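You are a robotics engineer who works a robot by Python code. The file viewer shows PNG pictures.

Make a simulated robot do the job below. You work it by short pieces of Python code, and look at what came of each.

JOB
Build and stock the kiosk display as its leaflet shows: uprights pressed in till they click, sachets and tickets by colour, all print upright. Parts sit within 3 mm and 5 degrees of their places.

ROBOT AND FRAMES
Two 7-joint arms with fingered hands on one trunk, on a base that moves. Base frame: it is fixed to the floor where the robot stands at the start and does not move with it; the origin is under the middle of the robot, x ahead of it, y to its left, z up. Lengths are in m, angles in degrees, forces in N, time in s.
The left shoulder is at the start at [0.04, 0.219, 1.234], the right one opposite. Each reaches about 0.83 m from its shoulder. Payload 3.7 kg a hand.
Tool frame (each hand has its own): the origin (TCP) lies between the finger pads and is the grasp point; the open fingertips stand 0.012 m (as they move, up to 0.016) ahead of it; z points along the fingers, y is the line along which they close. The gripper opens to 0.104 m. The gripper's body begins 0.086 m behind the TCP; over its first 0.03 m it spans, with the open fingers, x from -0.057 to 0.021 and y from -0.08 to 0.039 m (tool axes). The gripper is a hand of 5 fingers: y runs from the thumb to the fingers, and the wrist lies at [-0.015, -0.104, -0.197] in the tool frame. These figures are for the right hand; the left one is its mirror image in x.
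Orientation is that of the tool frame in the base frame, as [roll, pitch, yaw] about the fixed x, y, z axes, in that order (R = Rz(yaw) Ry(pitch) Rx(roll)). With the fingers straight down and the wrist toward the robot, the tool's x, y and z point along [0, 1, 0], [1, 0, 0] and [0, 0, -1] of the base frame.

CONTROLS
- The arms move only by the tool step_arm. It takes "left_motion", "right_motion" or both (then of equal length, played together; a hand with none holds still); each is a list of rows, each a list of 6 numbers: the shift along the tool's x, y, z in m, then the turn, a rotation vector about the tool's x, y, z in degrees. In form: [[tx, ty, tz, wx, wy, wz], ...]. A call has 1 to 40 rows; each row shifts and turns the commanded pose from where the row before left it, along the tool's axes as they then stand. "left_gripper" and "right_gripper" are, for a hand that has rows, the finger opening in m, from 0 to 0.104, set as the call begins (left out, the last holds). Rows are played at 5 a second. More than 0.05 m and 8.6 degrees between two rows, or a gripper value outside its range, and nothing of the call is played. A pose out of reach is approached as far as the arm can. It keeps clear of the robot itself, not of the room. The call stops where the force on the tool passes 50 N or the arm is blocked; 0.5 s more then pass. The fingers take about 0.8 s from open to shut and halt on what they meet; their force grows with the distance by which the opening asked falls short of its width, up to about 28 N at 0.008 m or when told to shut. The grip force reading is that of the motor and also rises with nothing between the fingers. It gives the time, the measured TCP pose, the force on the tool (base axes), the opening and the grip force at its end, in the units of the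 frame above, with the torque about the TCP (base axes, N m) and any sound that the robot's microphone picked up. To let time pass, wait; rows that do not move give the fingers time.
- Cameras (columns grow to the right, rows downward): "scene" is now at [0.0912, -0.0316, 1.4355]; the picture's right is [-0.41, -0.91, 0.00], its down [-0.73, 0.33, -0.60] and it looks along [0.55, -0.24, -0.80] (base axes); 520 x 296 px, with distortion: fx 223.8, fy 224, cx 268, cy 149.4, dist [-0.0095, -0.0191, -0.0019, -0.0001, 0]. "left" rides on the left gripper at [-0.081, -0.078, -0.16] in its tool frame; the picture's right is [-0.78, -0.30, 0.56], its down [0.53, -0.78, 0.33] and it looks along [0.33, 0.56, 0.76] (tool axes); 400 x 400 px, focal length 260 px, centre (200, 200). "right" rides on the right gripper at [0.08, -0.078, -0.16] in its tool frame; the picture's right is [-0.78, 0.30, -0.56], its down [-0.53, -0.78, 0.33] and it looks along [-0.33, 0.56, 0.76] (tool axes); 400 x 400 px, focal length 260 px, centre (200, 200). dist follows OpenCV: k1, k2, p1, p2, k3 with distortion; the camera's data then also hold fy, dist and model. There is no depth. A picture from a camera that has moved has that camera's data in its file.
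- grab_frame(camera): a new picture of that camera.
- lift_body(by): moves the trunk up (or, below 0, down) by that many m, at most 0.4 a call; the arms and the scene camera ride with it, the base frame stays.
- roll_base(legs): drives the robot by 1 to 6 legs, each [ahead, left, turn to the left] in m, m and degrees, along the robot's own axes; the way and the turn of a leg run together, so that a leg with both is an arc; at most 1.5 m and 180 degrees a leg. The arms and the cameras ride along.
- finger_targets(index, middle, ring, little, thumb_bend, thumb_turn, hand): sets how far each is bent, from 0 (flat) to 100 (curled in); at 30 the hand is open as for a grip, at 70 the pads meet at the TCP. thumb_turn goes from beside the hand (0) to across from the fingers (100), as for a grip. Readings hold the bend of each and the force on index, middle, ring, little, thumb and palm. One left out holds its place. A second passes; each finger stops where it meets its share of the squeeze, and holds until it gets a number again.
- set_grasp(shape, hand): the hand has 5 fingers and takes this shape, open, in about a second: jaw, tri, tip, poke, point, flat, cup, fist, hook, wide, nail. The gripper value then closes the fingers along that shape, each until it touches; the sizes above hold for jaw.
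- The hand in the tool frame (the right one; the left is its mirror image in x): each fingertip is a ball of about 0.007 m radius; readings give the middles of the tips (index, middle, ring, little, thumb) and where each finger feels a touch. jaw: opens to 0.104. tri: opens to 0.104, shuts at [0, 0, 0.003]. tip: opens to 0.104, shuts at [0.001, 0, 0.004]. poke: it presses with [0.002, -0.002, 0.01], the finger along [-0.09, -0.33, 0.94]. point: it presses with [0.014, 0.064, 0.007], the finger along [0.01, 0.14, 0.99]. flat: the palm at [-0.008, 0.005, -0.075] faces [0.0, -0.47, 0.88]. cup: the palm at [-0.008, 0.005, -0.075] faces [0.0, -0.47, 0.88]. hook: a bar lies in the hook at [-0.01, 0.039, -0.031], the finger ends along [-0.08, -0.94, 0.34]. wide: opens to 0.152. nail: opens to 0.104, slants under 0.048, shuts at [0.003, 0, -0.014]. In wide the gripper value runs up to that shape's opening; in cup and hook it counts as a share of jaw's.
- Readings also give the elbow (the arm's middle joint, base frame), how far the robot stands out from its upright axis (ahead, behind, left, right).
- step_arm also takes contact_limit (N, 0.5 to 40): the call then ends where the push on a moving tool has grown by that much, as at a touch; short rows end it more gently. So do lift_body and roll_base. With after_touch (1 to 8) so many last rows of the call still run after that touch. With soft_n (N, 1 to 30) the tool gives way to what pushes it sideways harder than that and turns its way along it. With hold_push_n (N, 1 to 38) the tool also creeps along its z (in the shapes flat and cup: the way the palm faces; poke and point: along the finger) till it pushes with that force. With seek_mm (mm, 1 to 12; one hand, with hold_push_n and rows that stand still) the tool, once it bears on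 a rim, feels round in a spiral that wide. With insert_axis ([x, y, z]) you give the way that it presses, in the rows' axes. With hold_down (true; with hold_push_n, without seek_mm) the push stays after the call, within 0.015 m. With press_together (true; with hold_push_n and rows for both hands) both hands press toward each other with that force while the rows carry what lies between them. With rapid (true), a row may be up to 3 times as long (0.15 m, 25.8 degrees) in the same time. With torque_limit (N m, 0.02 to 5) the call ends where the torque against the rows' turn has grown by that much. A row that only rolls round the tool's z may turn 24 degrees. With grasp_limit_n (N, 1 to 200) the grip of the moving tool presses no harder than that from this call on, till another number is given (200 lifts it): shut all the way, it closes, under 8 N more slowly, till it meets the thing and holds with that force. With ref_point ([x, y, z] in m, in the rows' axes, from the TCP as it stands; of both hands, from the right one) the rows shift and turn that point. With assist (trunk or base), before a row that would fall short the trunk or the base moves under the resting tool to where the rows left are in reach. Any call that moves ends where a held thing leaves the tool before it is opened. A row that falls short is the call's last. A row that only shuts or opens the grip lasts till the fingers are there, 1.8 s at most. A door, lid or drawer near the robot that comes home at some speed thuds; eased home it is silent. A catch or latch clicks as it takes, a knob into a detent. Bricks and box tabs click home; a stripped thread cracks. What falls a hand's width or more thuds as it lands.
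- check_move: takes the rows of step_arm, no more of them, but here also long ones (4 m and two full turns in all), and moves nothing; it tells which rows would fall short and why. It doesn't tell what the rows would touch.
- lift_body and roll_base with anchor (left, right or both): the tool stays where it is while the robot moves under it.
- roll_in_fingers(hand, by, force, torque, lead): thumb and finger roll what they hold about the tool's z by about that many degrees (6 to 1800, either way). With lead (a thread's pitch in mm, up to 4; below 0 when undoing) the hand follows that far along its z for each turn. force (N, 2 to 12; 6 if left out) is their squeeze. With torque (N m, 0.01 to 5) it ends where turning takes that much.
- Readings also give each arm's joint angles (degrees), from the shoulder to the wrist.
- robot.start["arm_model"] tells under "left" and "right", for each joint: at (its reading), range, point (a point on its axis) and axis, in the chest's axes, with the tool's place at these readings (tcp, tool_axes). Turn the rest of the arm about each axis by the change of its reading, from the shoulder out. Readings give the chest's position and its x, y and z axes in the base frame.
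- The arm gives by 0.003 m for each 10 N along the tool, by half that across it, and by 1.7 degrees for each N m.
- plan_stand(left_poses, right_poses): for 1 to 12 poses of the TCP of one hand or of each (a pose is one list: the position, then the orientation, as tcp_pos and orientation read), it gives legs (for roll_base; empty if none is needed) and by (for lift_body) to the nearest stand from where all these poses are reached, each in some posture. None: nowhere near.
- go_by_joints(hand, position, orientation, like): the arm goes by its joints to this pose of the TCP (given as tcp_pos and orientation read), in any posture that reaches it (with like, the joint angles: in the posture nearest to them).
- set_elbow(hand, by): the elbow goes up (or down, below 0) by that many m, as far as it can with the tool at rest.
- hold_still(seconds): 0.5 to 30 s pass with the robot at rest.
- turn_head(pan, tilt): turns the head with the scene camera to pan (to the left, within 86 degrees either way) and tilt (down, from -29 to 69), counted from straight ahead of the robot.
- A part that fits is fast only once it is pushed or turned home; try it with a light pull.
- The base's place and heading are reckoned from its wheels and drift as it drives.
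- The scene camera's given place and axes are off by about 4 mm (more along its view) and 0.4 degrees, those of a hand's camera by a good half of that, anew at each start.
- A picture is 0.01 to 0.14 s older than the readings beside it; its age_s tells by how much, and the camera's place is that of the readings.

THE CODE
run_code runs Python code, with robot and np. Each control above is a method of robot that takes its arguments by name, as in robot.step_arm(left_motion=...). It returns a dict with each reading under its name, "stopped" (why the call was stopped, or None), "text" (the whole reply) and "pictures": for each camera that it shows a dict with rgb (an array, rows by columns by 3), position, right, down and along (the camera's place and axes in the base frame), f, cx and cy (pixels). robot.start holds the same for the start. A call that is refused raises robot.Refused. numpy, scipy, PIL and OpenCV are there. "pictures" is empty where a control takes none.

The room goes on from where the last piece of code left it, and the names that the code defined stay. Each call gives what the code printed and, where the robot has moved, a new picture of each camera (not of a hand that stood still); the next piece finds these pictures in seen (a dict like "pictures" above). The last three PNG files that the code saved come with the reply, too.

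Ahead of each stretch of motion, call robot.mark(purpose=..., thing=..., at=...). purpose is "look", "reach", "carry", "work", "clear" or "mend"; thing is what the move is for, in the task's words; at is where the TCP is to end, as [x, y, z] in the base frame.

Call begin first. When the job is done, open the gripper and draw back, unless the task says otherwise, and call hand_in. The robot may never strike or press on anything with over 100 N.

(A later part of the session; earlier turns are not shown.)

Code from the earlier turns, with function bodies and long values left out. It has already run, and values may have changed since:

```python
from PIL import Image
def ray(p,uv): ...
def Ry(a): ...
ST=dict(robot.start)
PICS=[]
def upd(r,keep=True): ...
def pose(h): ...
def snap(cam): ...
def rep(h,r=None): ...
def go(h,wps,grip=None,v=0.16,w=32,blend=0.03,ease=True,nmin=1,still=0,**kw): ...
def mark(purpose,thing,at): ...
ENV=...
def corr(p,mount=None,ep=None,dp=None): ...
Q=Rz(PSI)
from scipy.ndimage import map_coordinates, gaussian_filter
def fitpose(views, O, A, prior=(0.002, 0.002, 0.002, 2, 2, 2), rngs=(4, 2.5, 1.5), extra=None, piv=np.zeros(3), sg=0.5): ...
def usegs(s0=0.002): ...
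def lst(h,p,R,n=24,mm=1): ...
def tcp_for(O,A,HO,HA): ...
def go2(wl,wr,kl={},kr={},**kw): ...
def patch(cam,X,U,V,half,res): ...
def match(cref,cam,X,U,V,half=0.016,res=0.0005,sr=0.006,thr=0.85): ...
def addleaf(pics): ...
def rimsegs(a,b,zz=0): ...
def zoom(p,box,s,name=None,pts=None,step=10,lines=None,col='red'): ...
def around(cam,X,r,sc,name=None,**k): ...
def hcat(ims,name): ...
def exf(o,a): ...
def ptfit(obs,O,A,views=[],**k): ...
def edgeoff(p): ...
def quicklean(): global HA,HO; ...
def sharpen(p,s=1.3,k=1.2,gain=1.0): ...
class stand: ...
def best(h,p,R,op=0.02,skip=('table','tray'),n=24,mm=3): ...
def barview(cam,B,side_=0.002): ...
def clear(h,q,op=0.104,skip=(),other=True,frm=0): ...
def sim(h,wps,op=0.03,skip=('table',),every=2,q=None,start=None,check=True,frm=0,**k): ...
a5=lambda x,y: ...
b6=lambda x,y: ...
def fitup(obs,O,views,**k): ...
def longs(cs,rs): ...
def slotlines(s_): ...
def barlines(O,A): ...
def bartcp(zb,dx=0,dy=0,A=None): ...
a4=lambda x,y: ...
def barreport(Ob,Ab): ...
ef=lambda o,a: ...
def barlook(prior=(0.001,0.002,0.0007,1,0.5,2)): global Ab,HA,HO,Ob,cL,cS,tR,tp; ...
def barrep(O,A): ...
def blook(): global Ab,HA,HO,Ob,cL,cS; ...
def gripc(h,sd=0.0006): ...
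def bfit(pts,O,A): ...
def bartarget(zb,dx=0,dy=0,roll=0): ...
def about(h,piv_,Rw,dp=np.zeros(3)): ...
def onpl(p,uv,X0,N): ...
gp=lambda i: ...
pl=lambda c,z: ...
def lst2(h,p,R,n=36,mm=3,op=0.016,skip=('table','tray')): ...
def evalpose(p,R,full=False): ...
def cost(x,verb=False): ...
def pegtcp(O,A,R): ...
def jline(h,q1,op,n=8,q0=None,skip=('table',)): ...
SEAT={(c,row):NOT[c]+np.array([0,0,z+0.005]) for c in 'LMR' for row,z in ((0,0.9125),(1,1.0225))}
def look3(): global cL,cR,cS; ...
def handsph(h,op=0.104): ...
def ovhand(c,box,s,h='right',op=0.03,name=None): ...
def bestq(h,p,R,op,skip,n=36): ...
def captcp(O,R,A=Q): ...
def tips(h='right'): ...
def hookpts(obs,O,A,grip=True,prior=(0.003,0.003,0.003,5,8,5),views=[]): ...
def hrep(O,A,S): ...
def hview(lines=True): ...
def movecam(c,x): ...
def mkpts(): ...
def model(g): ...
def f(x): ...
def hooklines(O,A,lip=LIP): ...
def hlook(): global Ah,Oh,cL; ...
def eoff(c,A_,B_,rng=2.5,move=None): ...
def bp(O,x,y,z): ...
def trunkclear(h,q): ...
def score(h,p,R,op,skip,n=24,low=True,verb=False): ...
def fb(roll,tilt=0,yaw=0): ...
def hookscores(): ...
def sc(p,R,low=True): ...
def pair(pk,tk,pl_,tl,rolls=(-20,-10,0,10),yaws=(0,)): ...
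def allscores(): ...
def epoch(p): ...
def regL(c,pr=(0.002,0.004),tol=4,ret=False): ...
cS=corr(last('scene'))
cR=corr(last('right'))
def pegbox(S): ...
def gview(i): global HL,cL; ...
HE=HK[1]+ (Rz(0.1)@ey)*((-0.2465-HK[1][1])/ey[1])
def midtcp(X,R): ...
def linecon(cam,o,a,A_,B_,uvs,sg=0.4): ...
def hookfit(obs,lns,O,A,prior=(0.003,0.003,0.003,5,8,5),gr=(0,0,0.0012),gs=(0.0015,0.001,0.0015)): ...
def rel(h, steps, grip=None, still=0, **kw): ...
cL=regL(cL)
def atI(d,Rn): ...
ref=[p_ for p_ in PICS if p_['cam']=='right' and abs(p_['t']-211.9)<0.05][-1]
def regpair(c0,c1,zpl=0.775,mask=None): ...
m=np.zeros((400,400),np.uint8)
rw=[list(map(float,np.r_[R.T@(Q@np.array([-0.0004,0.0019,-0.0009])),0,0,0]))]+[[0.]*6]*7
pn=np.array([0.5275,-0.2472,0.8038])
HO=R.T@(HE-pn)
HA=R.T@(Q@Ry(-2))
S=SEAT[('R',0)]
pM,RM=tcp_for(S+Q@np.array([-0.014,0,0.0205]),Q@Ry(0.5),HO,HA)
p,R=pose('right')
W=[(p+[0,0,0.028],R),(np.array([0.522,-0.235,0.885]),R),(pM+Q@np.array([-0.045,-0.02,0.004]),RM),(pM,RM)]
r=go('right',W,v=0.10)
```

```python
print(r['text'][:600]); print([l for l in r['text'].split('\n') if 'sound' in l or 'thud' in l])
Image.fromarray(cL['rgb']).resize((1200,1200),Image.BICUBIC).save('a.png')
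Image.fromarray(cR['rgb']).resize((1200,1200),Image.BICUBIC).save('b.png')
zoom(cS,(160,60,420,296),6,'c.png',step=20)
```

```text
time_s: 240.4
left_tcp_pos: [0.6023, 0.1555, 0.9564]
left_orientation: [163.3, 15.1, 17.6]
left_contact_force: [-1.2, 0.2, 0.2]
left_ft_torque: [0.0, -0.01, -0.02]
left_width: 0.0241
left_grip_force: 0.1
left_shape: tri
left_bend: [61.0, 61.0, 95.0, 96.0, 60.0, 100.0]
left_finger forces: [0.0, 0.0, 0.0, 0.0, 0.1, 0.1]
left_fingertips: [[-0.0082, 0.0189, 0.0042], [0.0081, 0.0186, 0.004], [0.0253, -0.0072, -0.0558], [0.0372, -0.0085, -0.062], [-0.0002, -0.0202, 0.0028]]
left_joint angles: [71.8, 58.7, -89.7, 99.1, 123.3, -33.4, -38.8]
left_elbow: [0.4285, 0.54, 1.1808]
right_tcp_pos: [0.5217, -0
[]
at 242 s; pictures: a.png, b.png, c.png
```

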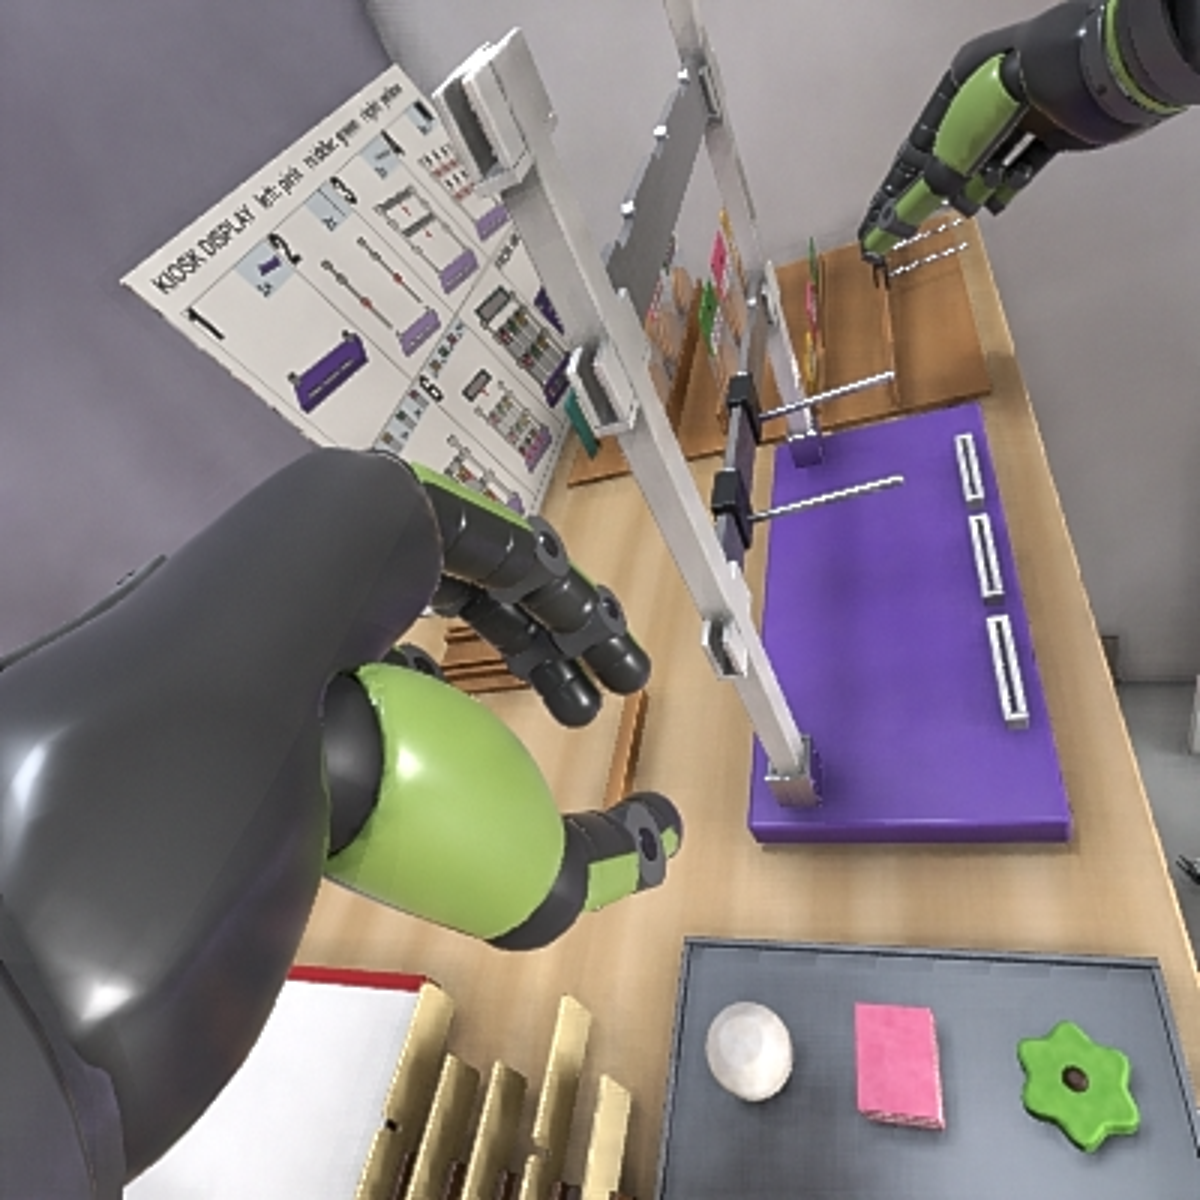

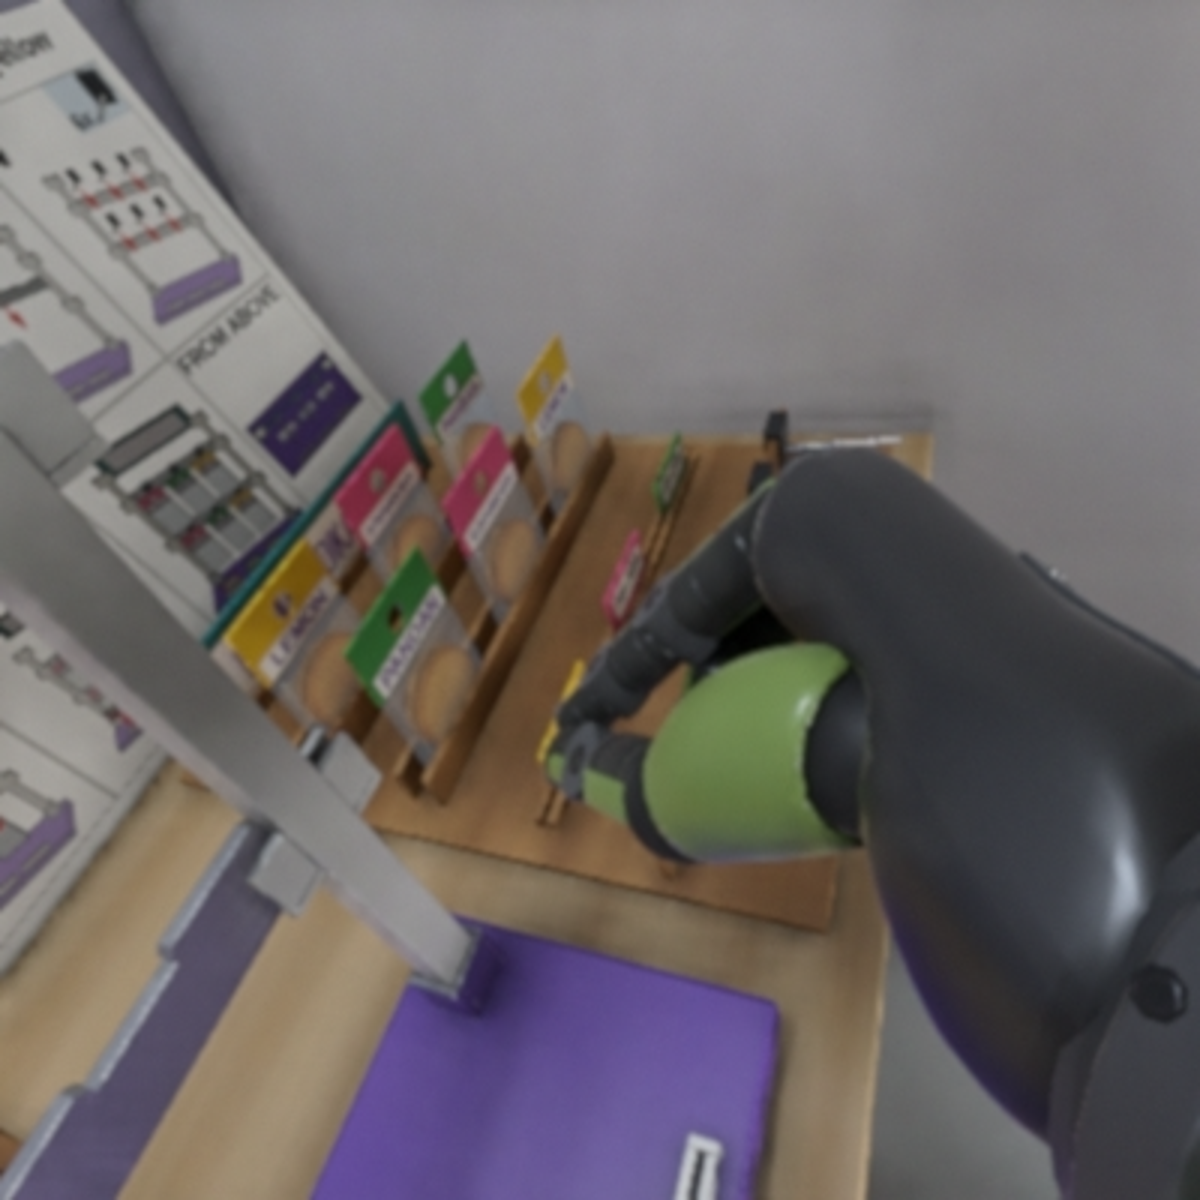

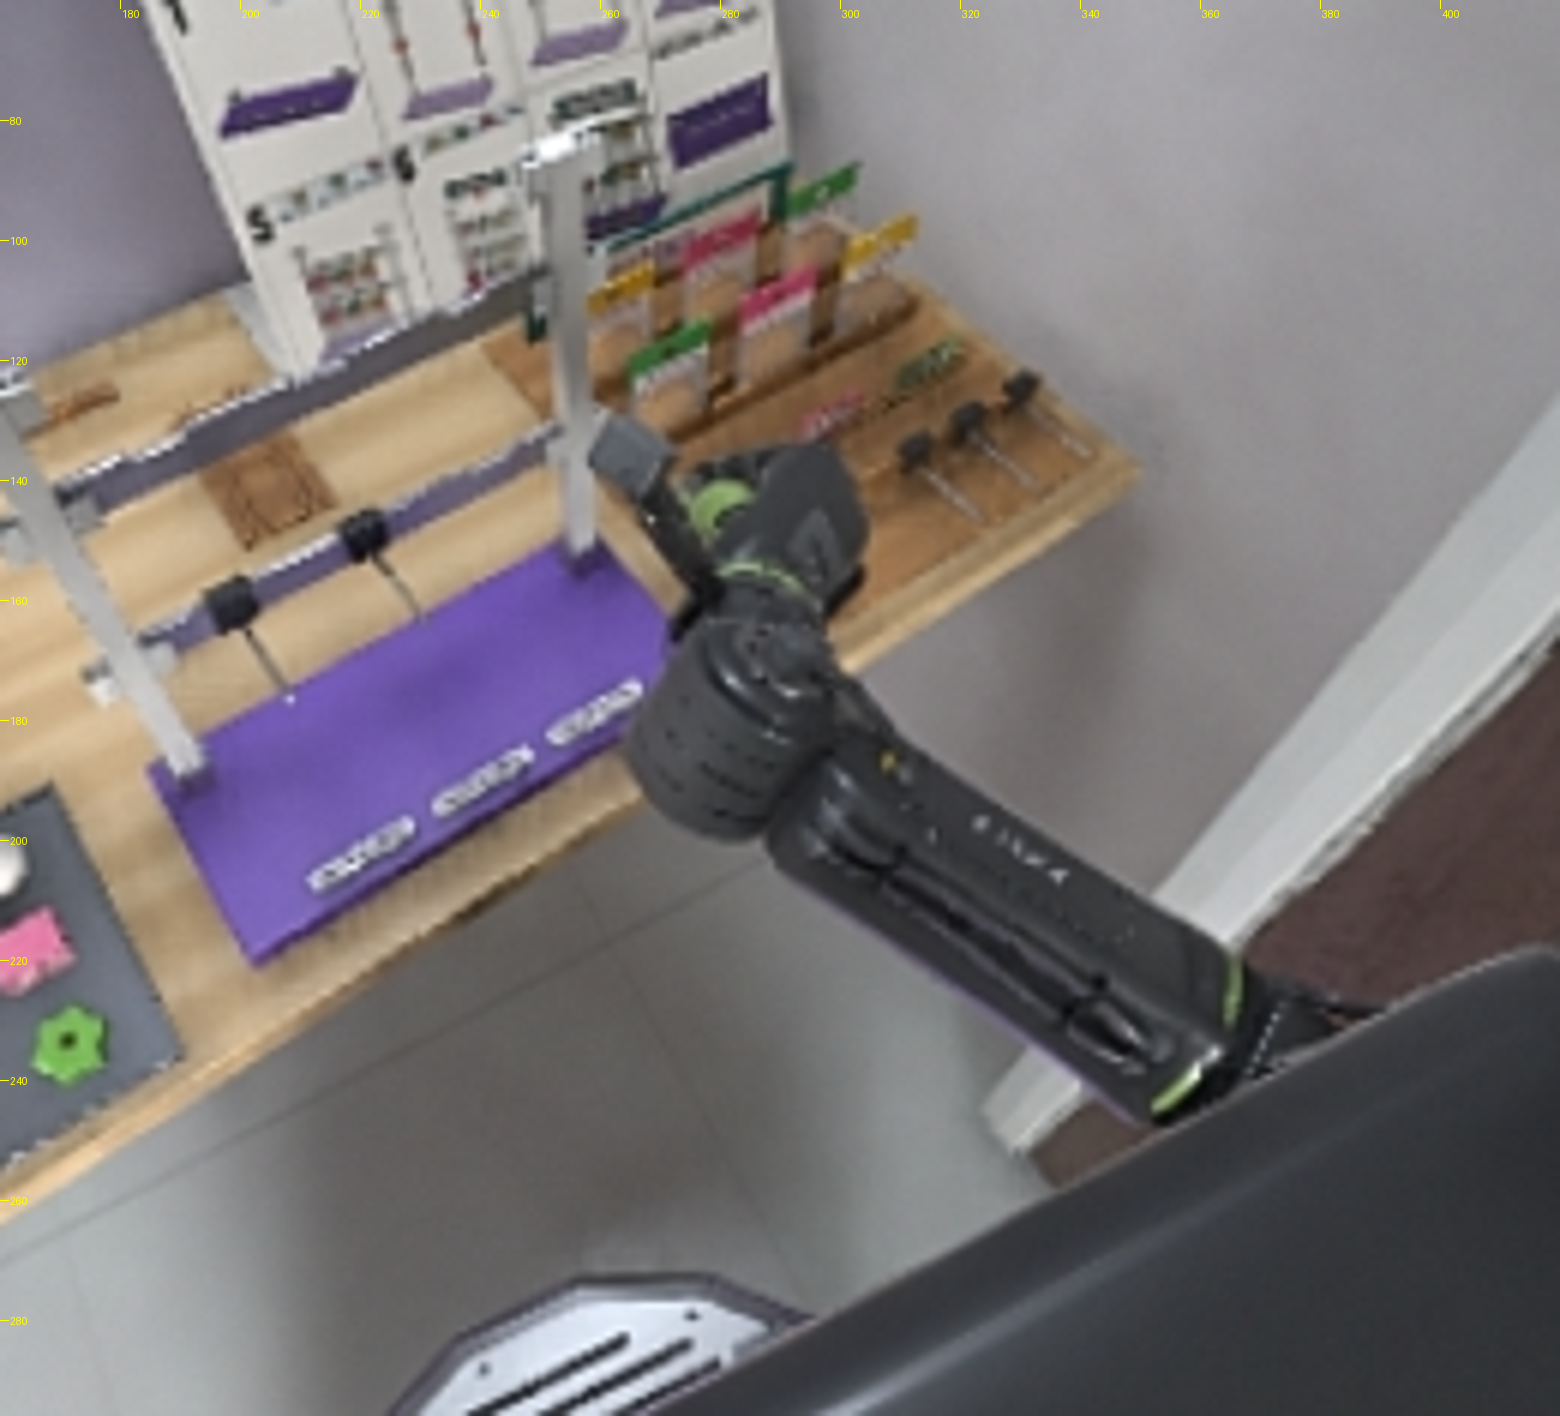

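```python
def bright(c,g=2.2,gam=0.6):
    c2=dict(c); c2['rgb']=(np.clip((c['rgb']/255.)**gam*g*0.6,0,1)*255).astype(np.uint8); return c2
old=[p_ for p_ in PICS if p_['cam']=='left' and abs(p_['t']-238.5)<0.05][-1]
hcat([zoom(bright(cL),(280,0,380,100),9,step=10),zoom(bright(old),(280,35,380,135),9,step=10)],'a.png')
oldR=[p_ for p_ in PICS if p_['cam']=='right' and abs(p_['t']-238.5)<0.05][-1]
hcat([zoom(bright(cR),(180,160,300,280),7,step=10),zoom(bright(oldR),(180,160,300,280),7,step=10)],'b.png')
hcat([zoom(bright(cS),(255,120,315,180),14,step=10),zoom(cL,(370,265,400,315),16,step=10),zoom(old,(370,265,400,315),16,step=10)],'c.png')
print(ST['right_finger forces'],ST['right_touch'])
```

```text
[0.0, 0.0, 0.0, 0.0, 0.0, 0.1] [[-0.001, 0.0122, 0.0048], None, None, None, [0.0004, -0.0103, 0.0042]]
at 242 s; pictures: a.png, b.png, c.png
```

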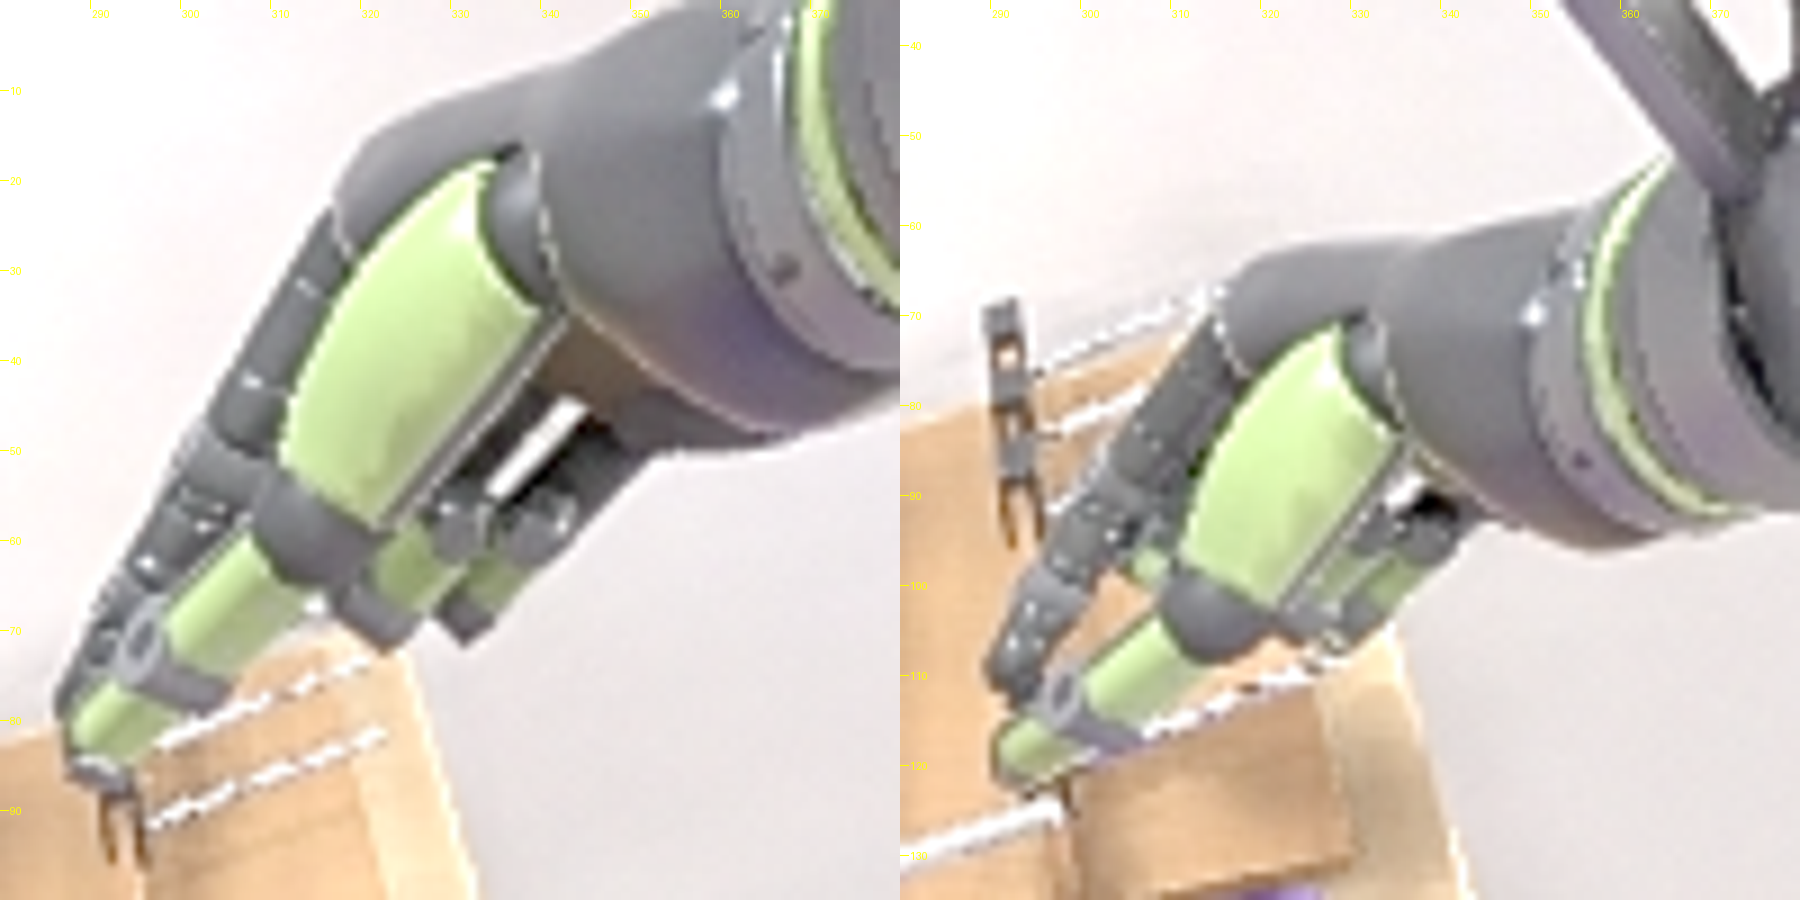

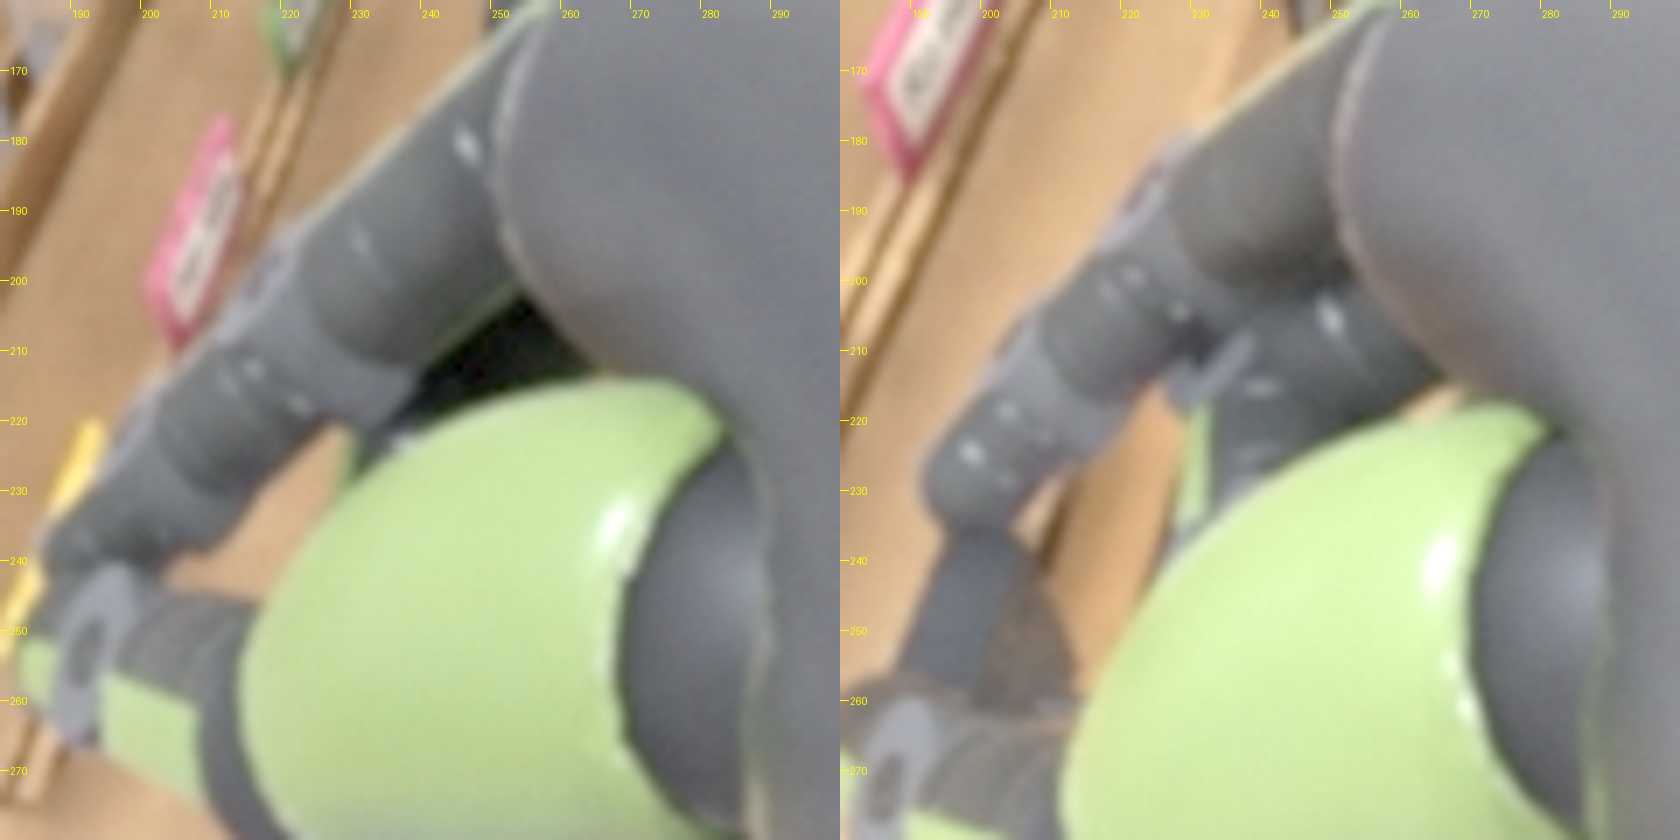

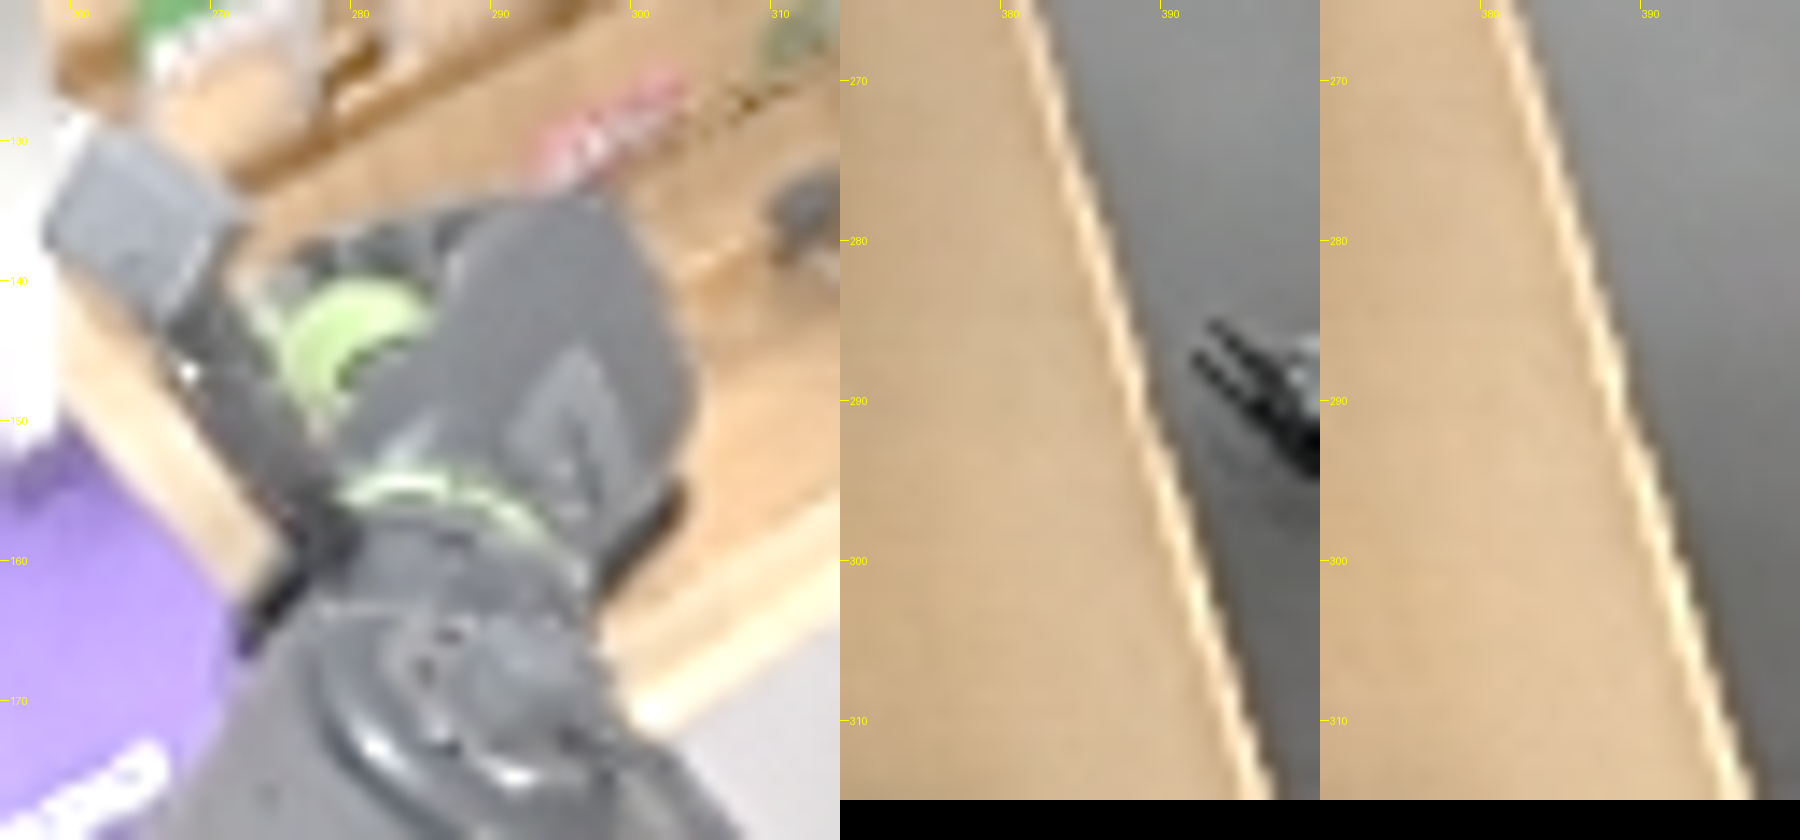

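```python
cL0=cL; cS0=cS
look3()
hcat([zoom(cL0,(340,180,400,400),4,step=20),zoom(cL,(340,180,400,400),4,step=20)],'a.png')
zoom(cS,(130,170,400,296),7,'c.png',step=20)
print(cL['t'],cL0['t'])
d=ray(cL0,(397,290)); print(cL0['position'],d,cL0['position']-d*cL0['position'][2]/d[2])
```

```text
240.4 240.4
[0.5272 0.2572 1.1012] [-0.1836 -0.4111 -0.8929] [ 0.3008 -0.2498  0.    ]
at 242 s; pictures: a.png, c.png
```

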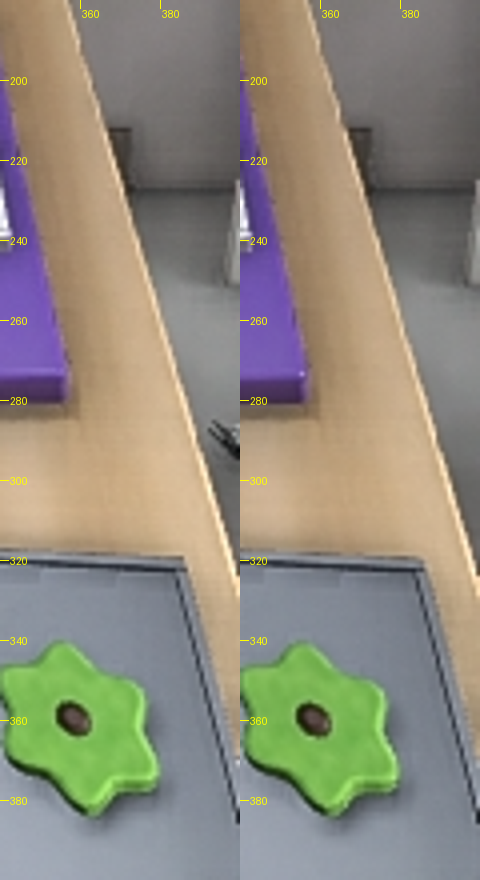

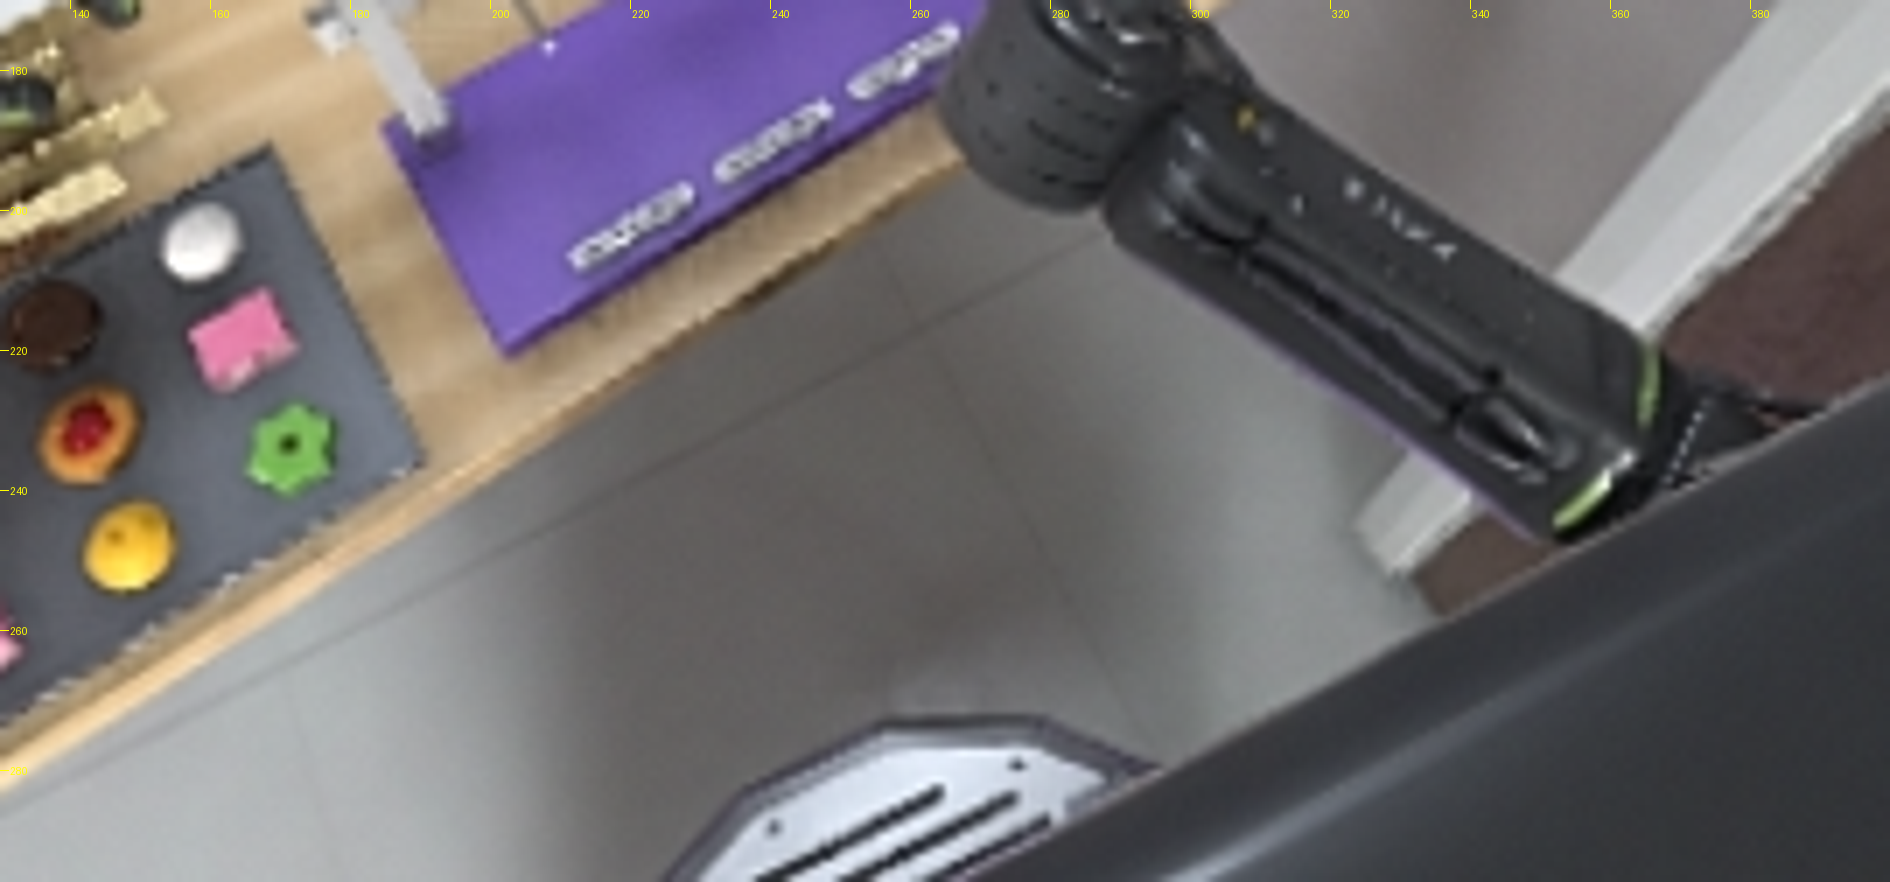

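```python
sc=[p_ for p_ in PICS if p_['cam']=='scene' and p_['t']>=238.4]
print([(p_['id'],p_['t'],p_.get('age_s')) for p_ in sc])
print([(p_['id'],p_['t'],p_.get('age_s')) for p_ in PICS if p_['cam']=='left' and p_['t']>=238.4])
def nrm(a): 
    a=gaussian_filter(a.astype(float).mean(2),0.7); return a/np.median(a)
base=nrm(sc[-1]['rgb'])
ims=[]
for p_ in sc[-5:-1]:
    d_=nrm(p_['rgb'])-base; ims.append(np.clip(128+d_*500,0,255).astype(np.uint8))
Image.fromarray(np.vstack([np.hstack(ims[:2]),np.hstack(ims[2:])])).resize((1820,1036)).save('a.png')
```

```text
[(260, 238.5, 0.039), (263, 240.4, 0.044), (266, 240.4, 0.045)]
[(259, 238.5, 0.031), (262, 240.4, 0.041), (265, 240.4, 0.037)]
Traceback (most recent call last):
  File "code198", line 10, in <module>
    Image.fromarray(np.vstack([np.hstack(ims[:2]),np.hstack(ims[2:])])).resize((1820,1036)).save('a.png')
                                                  ~~~~~~~~~^^^^^^^^^
ValueError: need at least one array to concatenate
at 242 s; pictures: none, as the robot has not moved
```

```python
d_=nrm(sc[1]['rgb'])-nrm(sc[2]['rgb'])
a=Image.fromarray(np.clip(128+d_*500,0,255).astype(np.uint8)).resize((1560,888)); a.save('a.png')
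print(seen.keys(), [ (k,v.get('age_s')) for k,v in seen.items()])
Image.fromarray(sc[1]['rgb']).resize((1560,888),Image.BICUBIC).save('b.png')
print(ST['chest position'],ST['stands out'])
```

```text
dict_keys(['scene', 'right', 'left']) [('scene', 0.045), ('right', 0.026), ('left', 0.037)]
[0.115, 0.1234, 1.2352] [0.541, 0.286, 0.546, 0.392]
at 242 s; pictures: a.png, b.png
```

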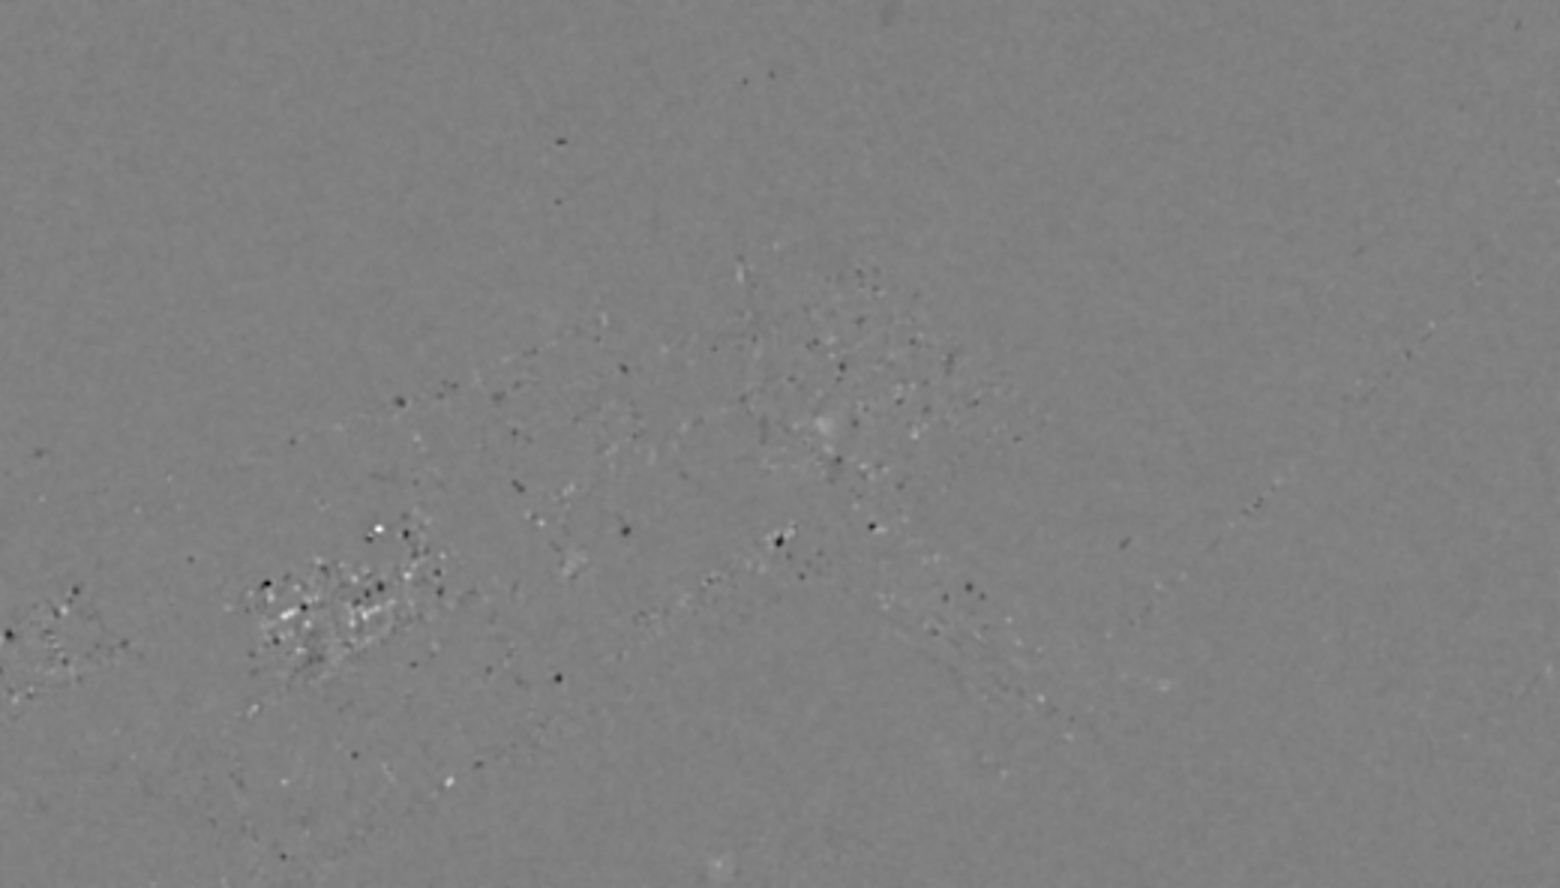

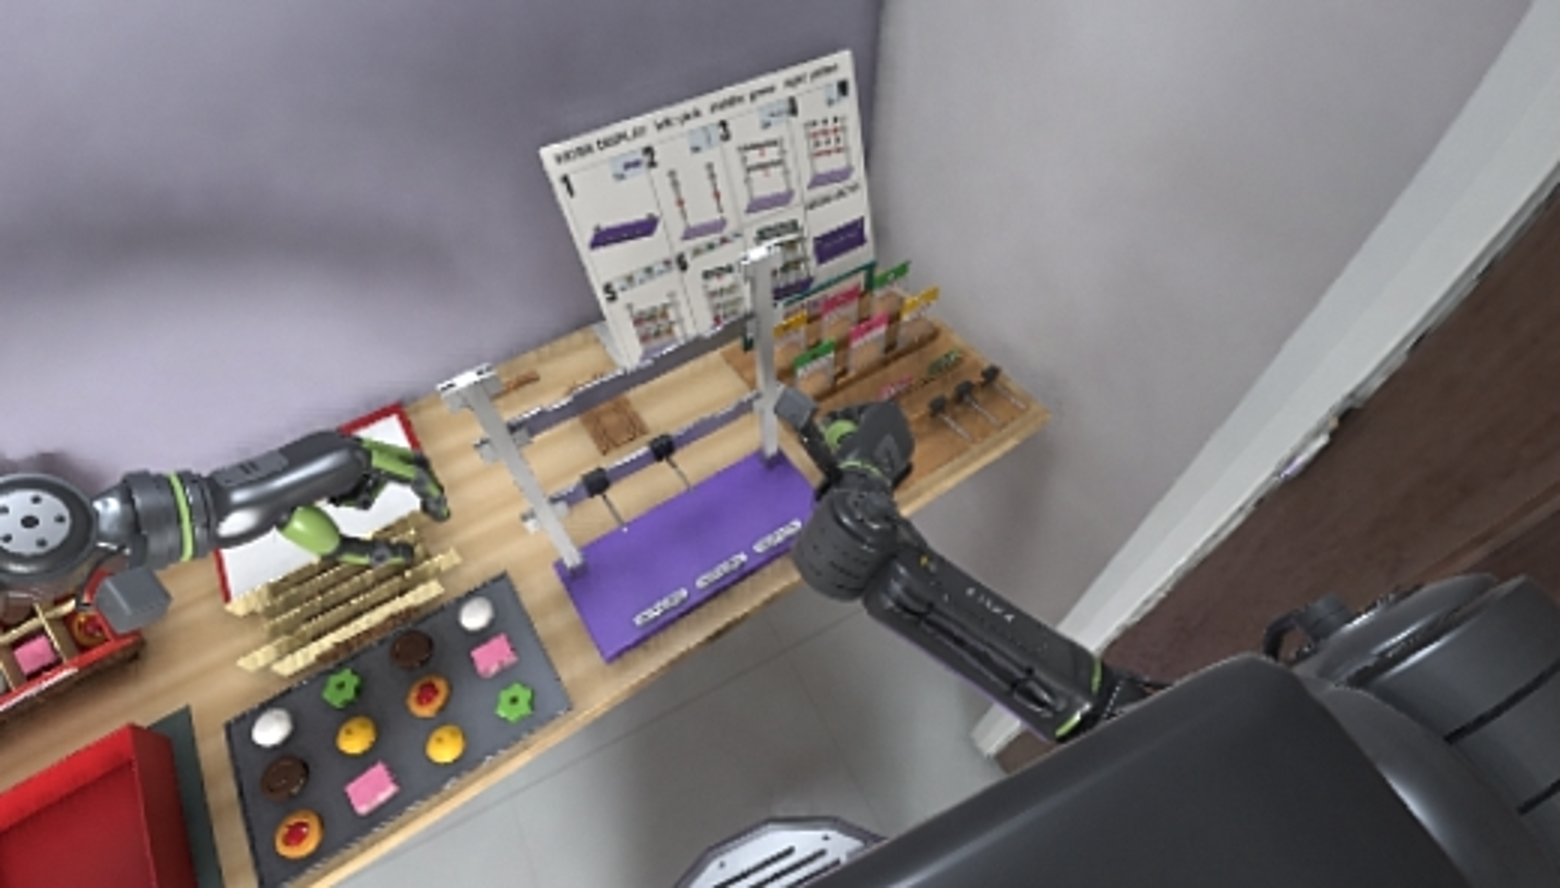

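```python
mark('mend','look for the fallen hook',pose('right')[0])
r=upd(robot.turn_head(pan=5,tilt=69)); rep('right',r)
cS=corr(snap('scene'))
Image.fromarray(cS['rgb']).resize((1820,1036),Image.BICUBIC).save('b.png')
```

```text
right t 243.0 stop: None p [0.5217, -0.217, 0.8965] o [173.3, -50.9, 3.3] F [0.7, -0.4, -0.2] M [-0.01, 0.0, 0.01] w 0.0 g 6.6 ff [0.0, 0.0, 0.0, 0.1, 0.0, 0.0] 
   q [-0.1, 20.6, -28.4, 117.7, -39.3, -80.9, 126.7] E [0.095, -0.2, 0.9365]
at 243 s; pictures: scene, b.png
```

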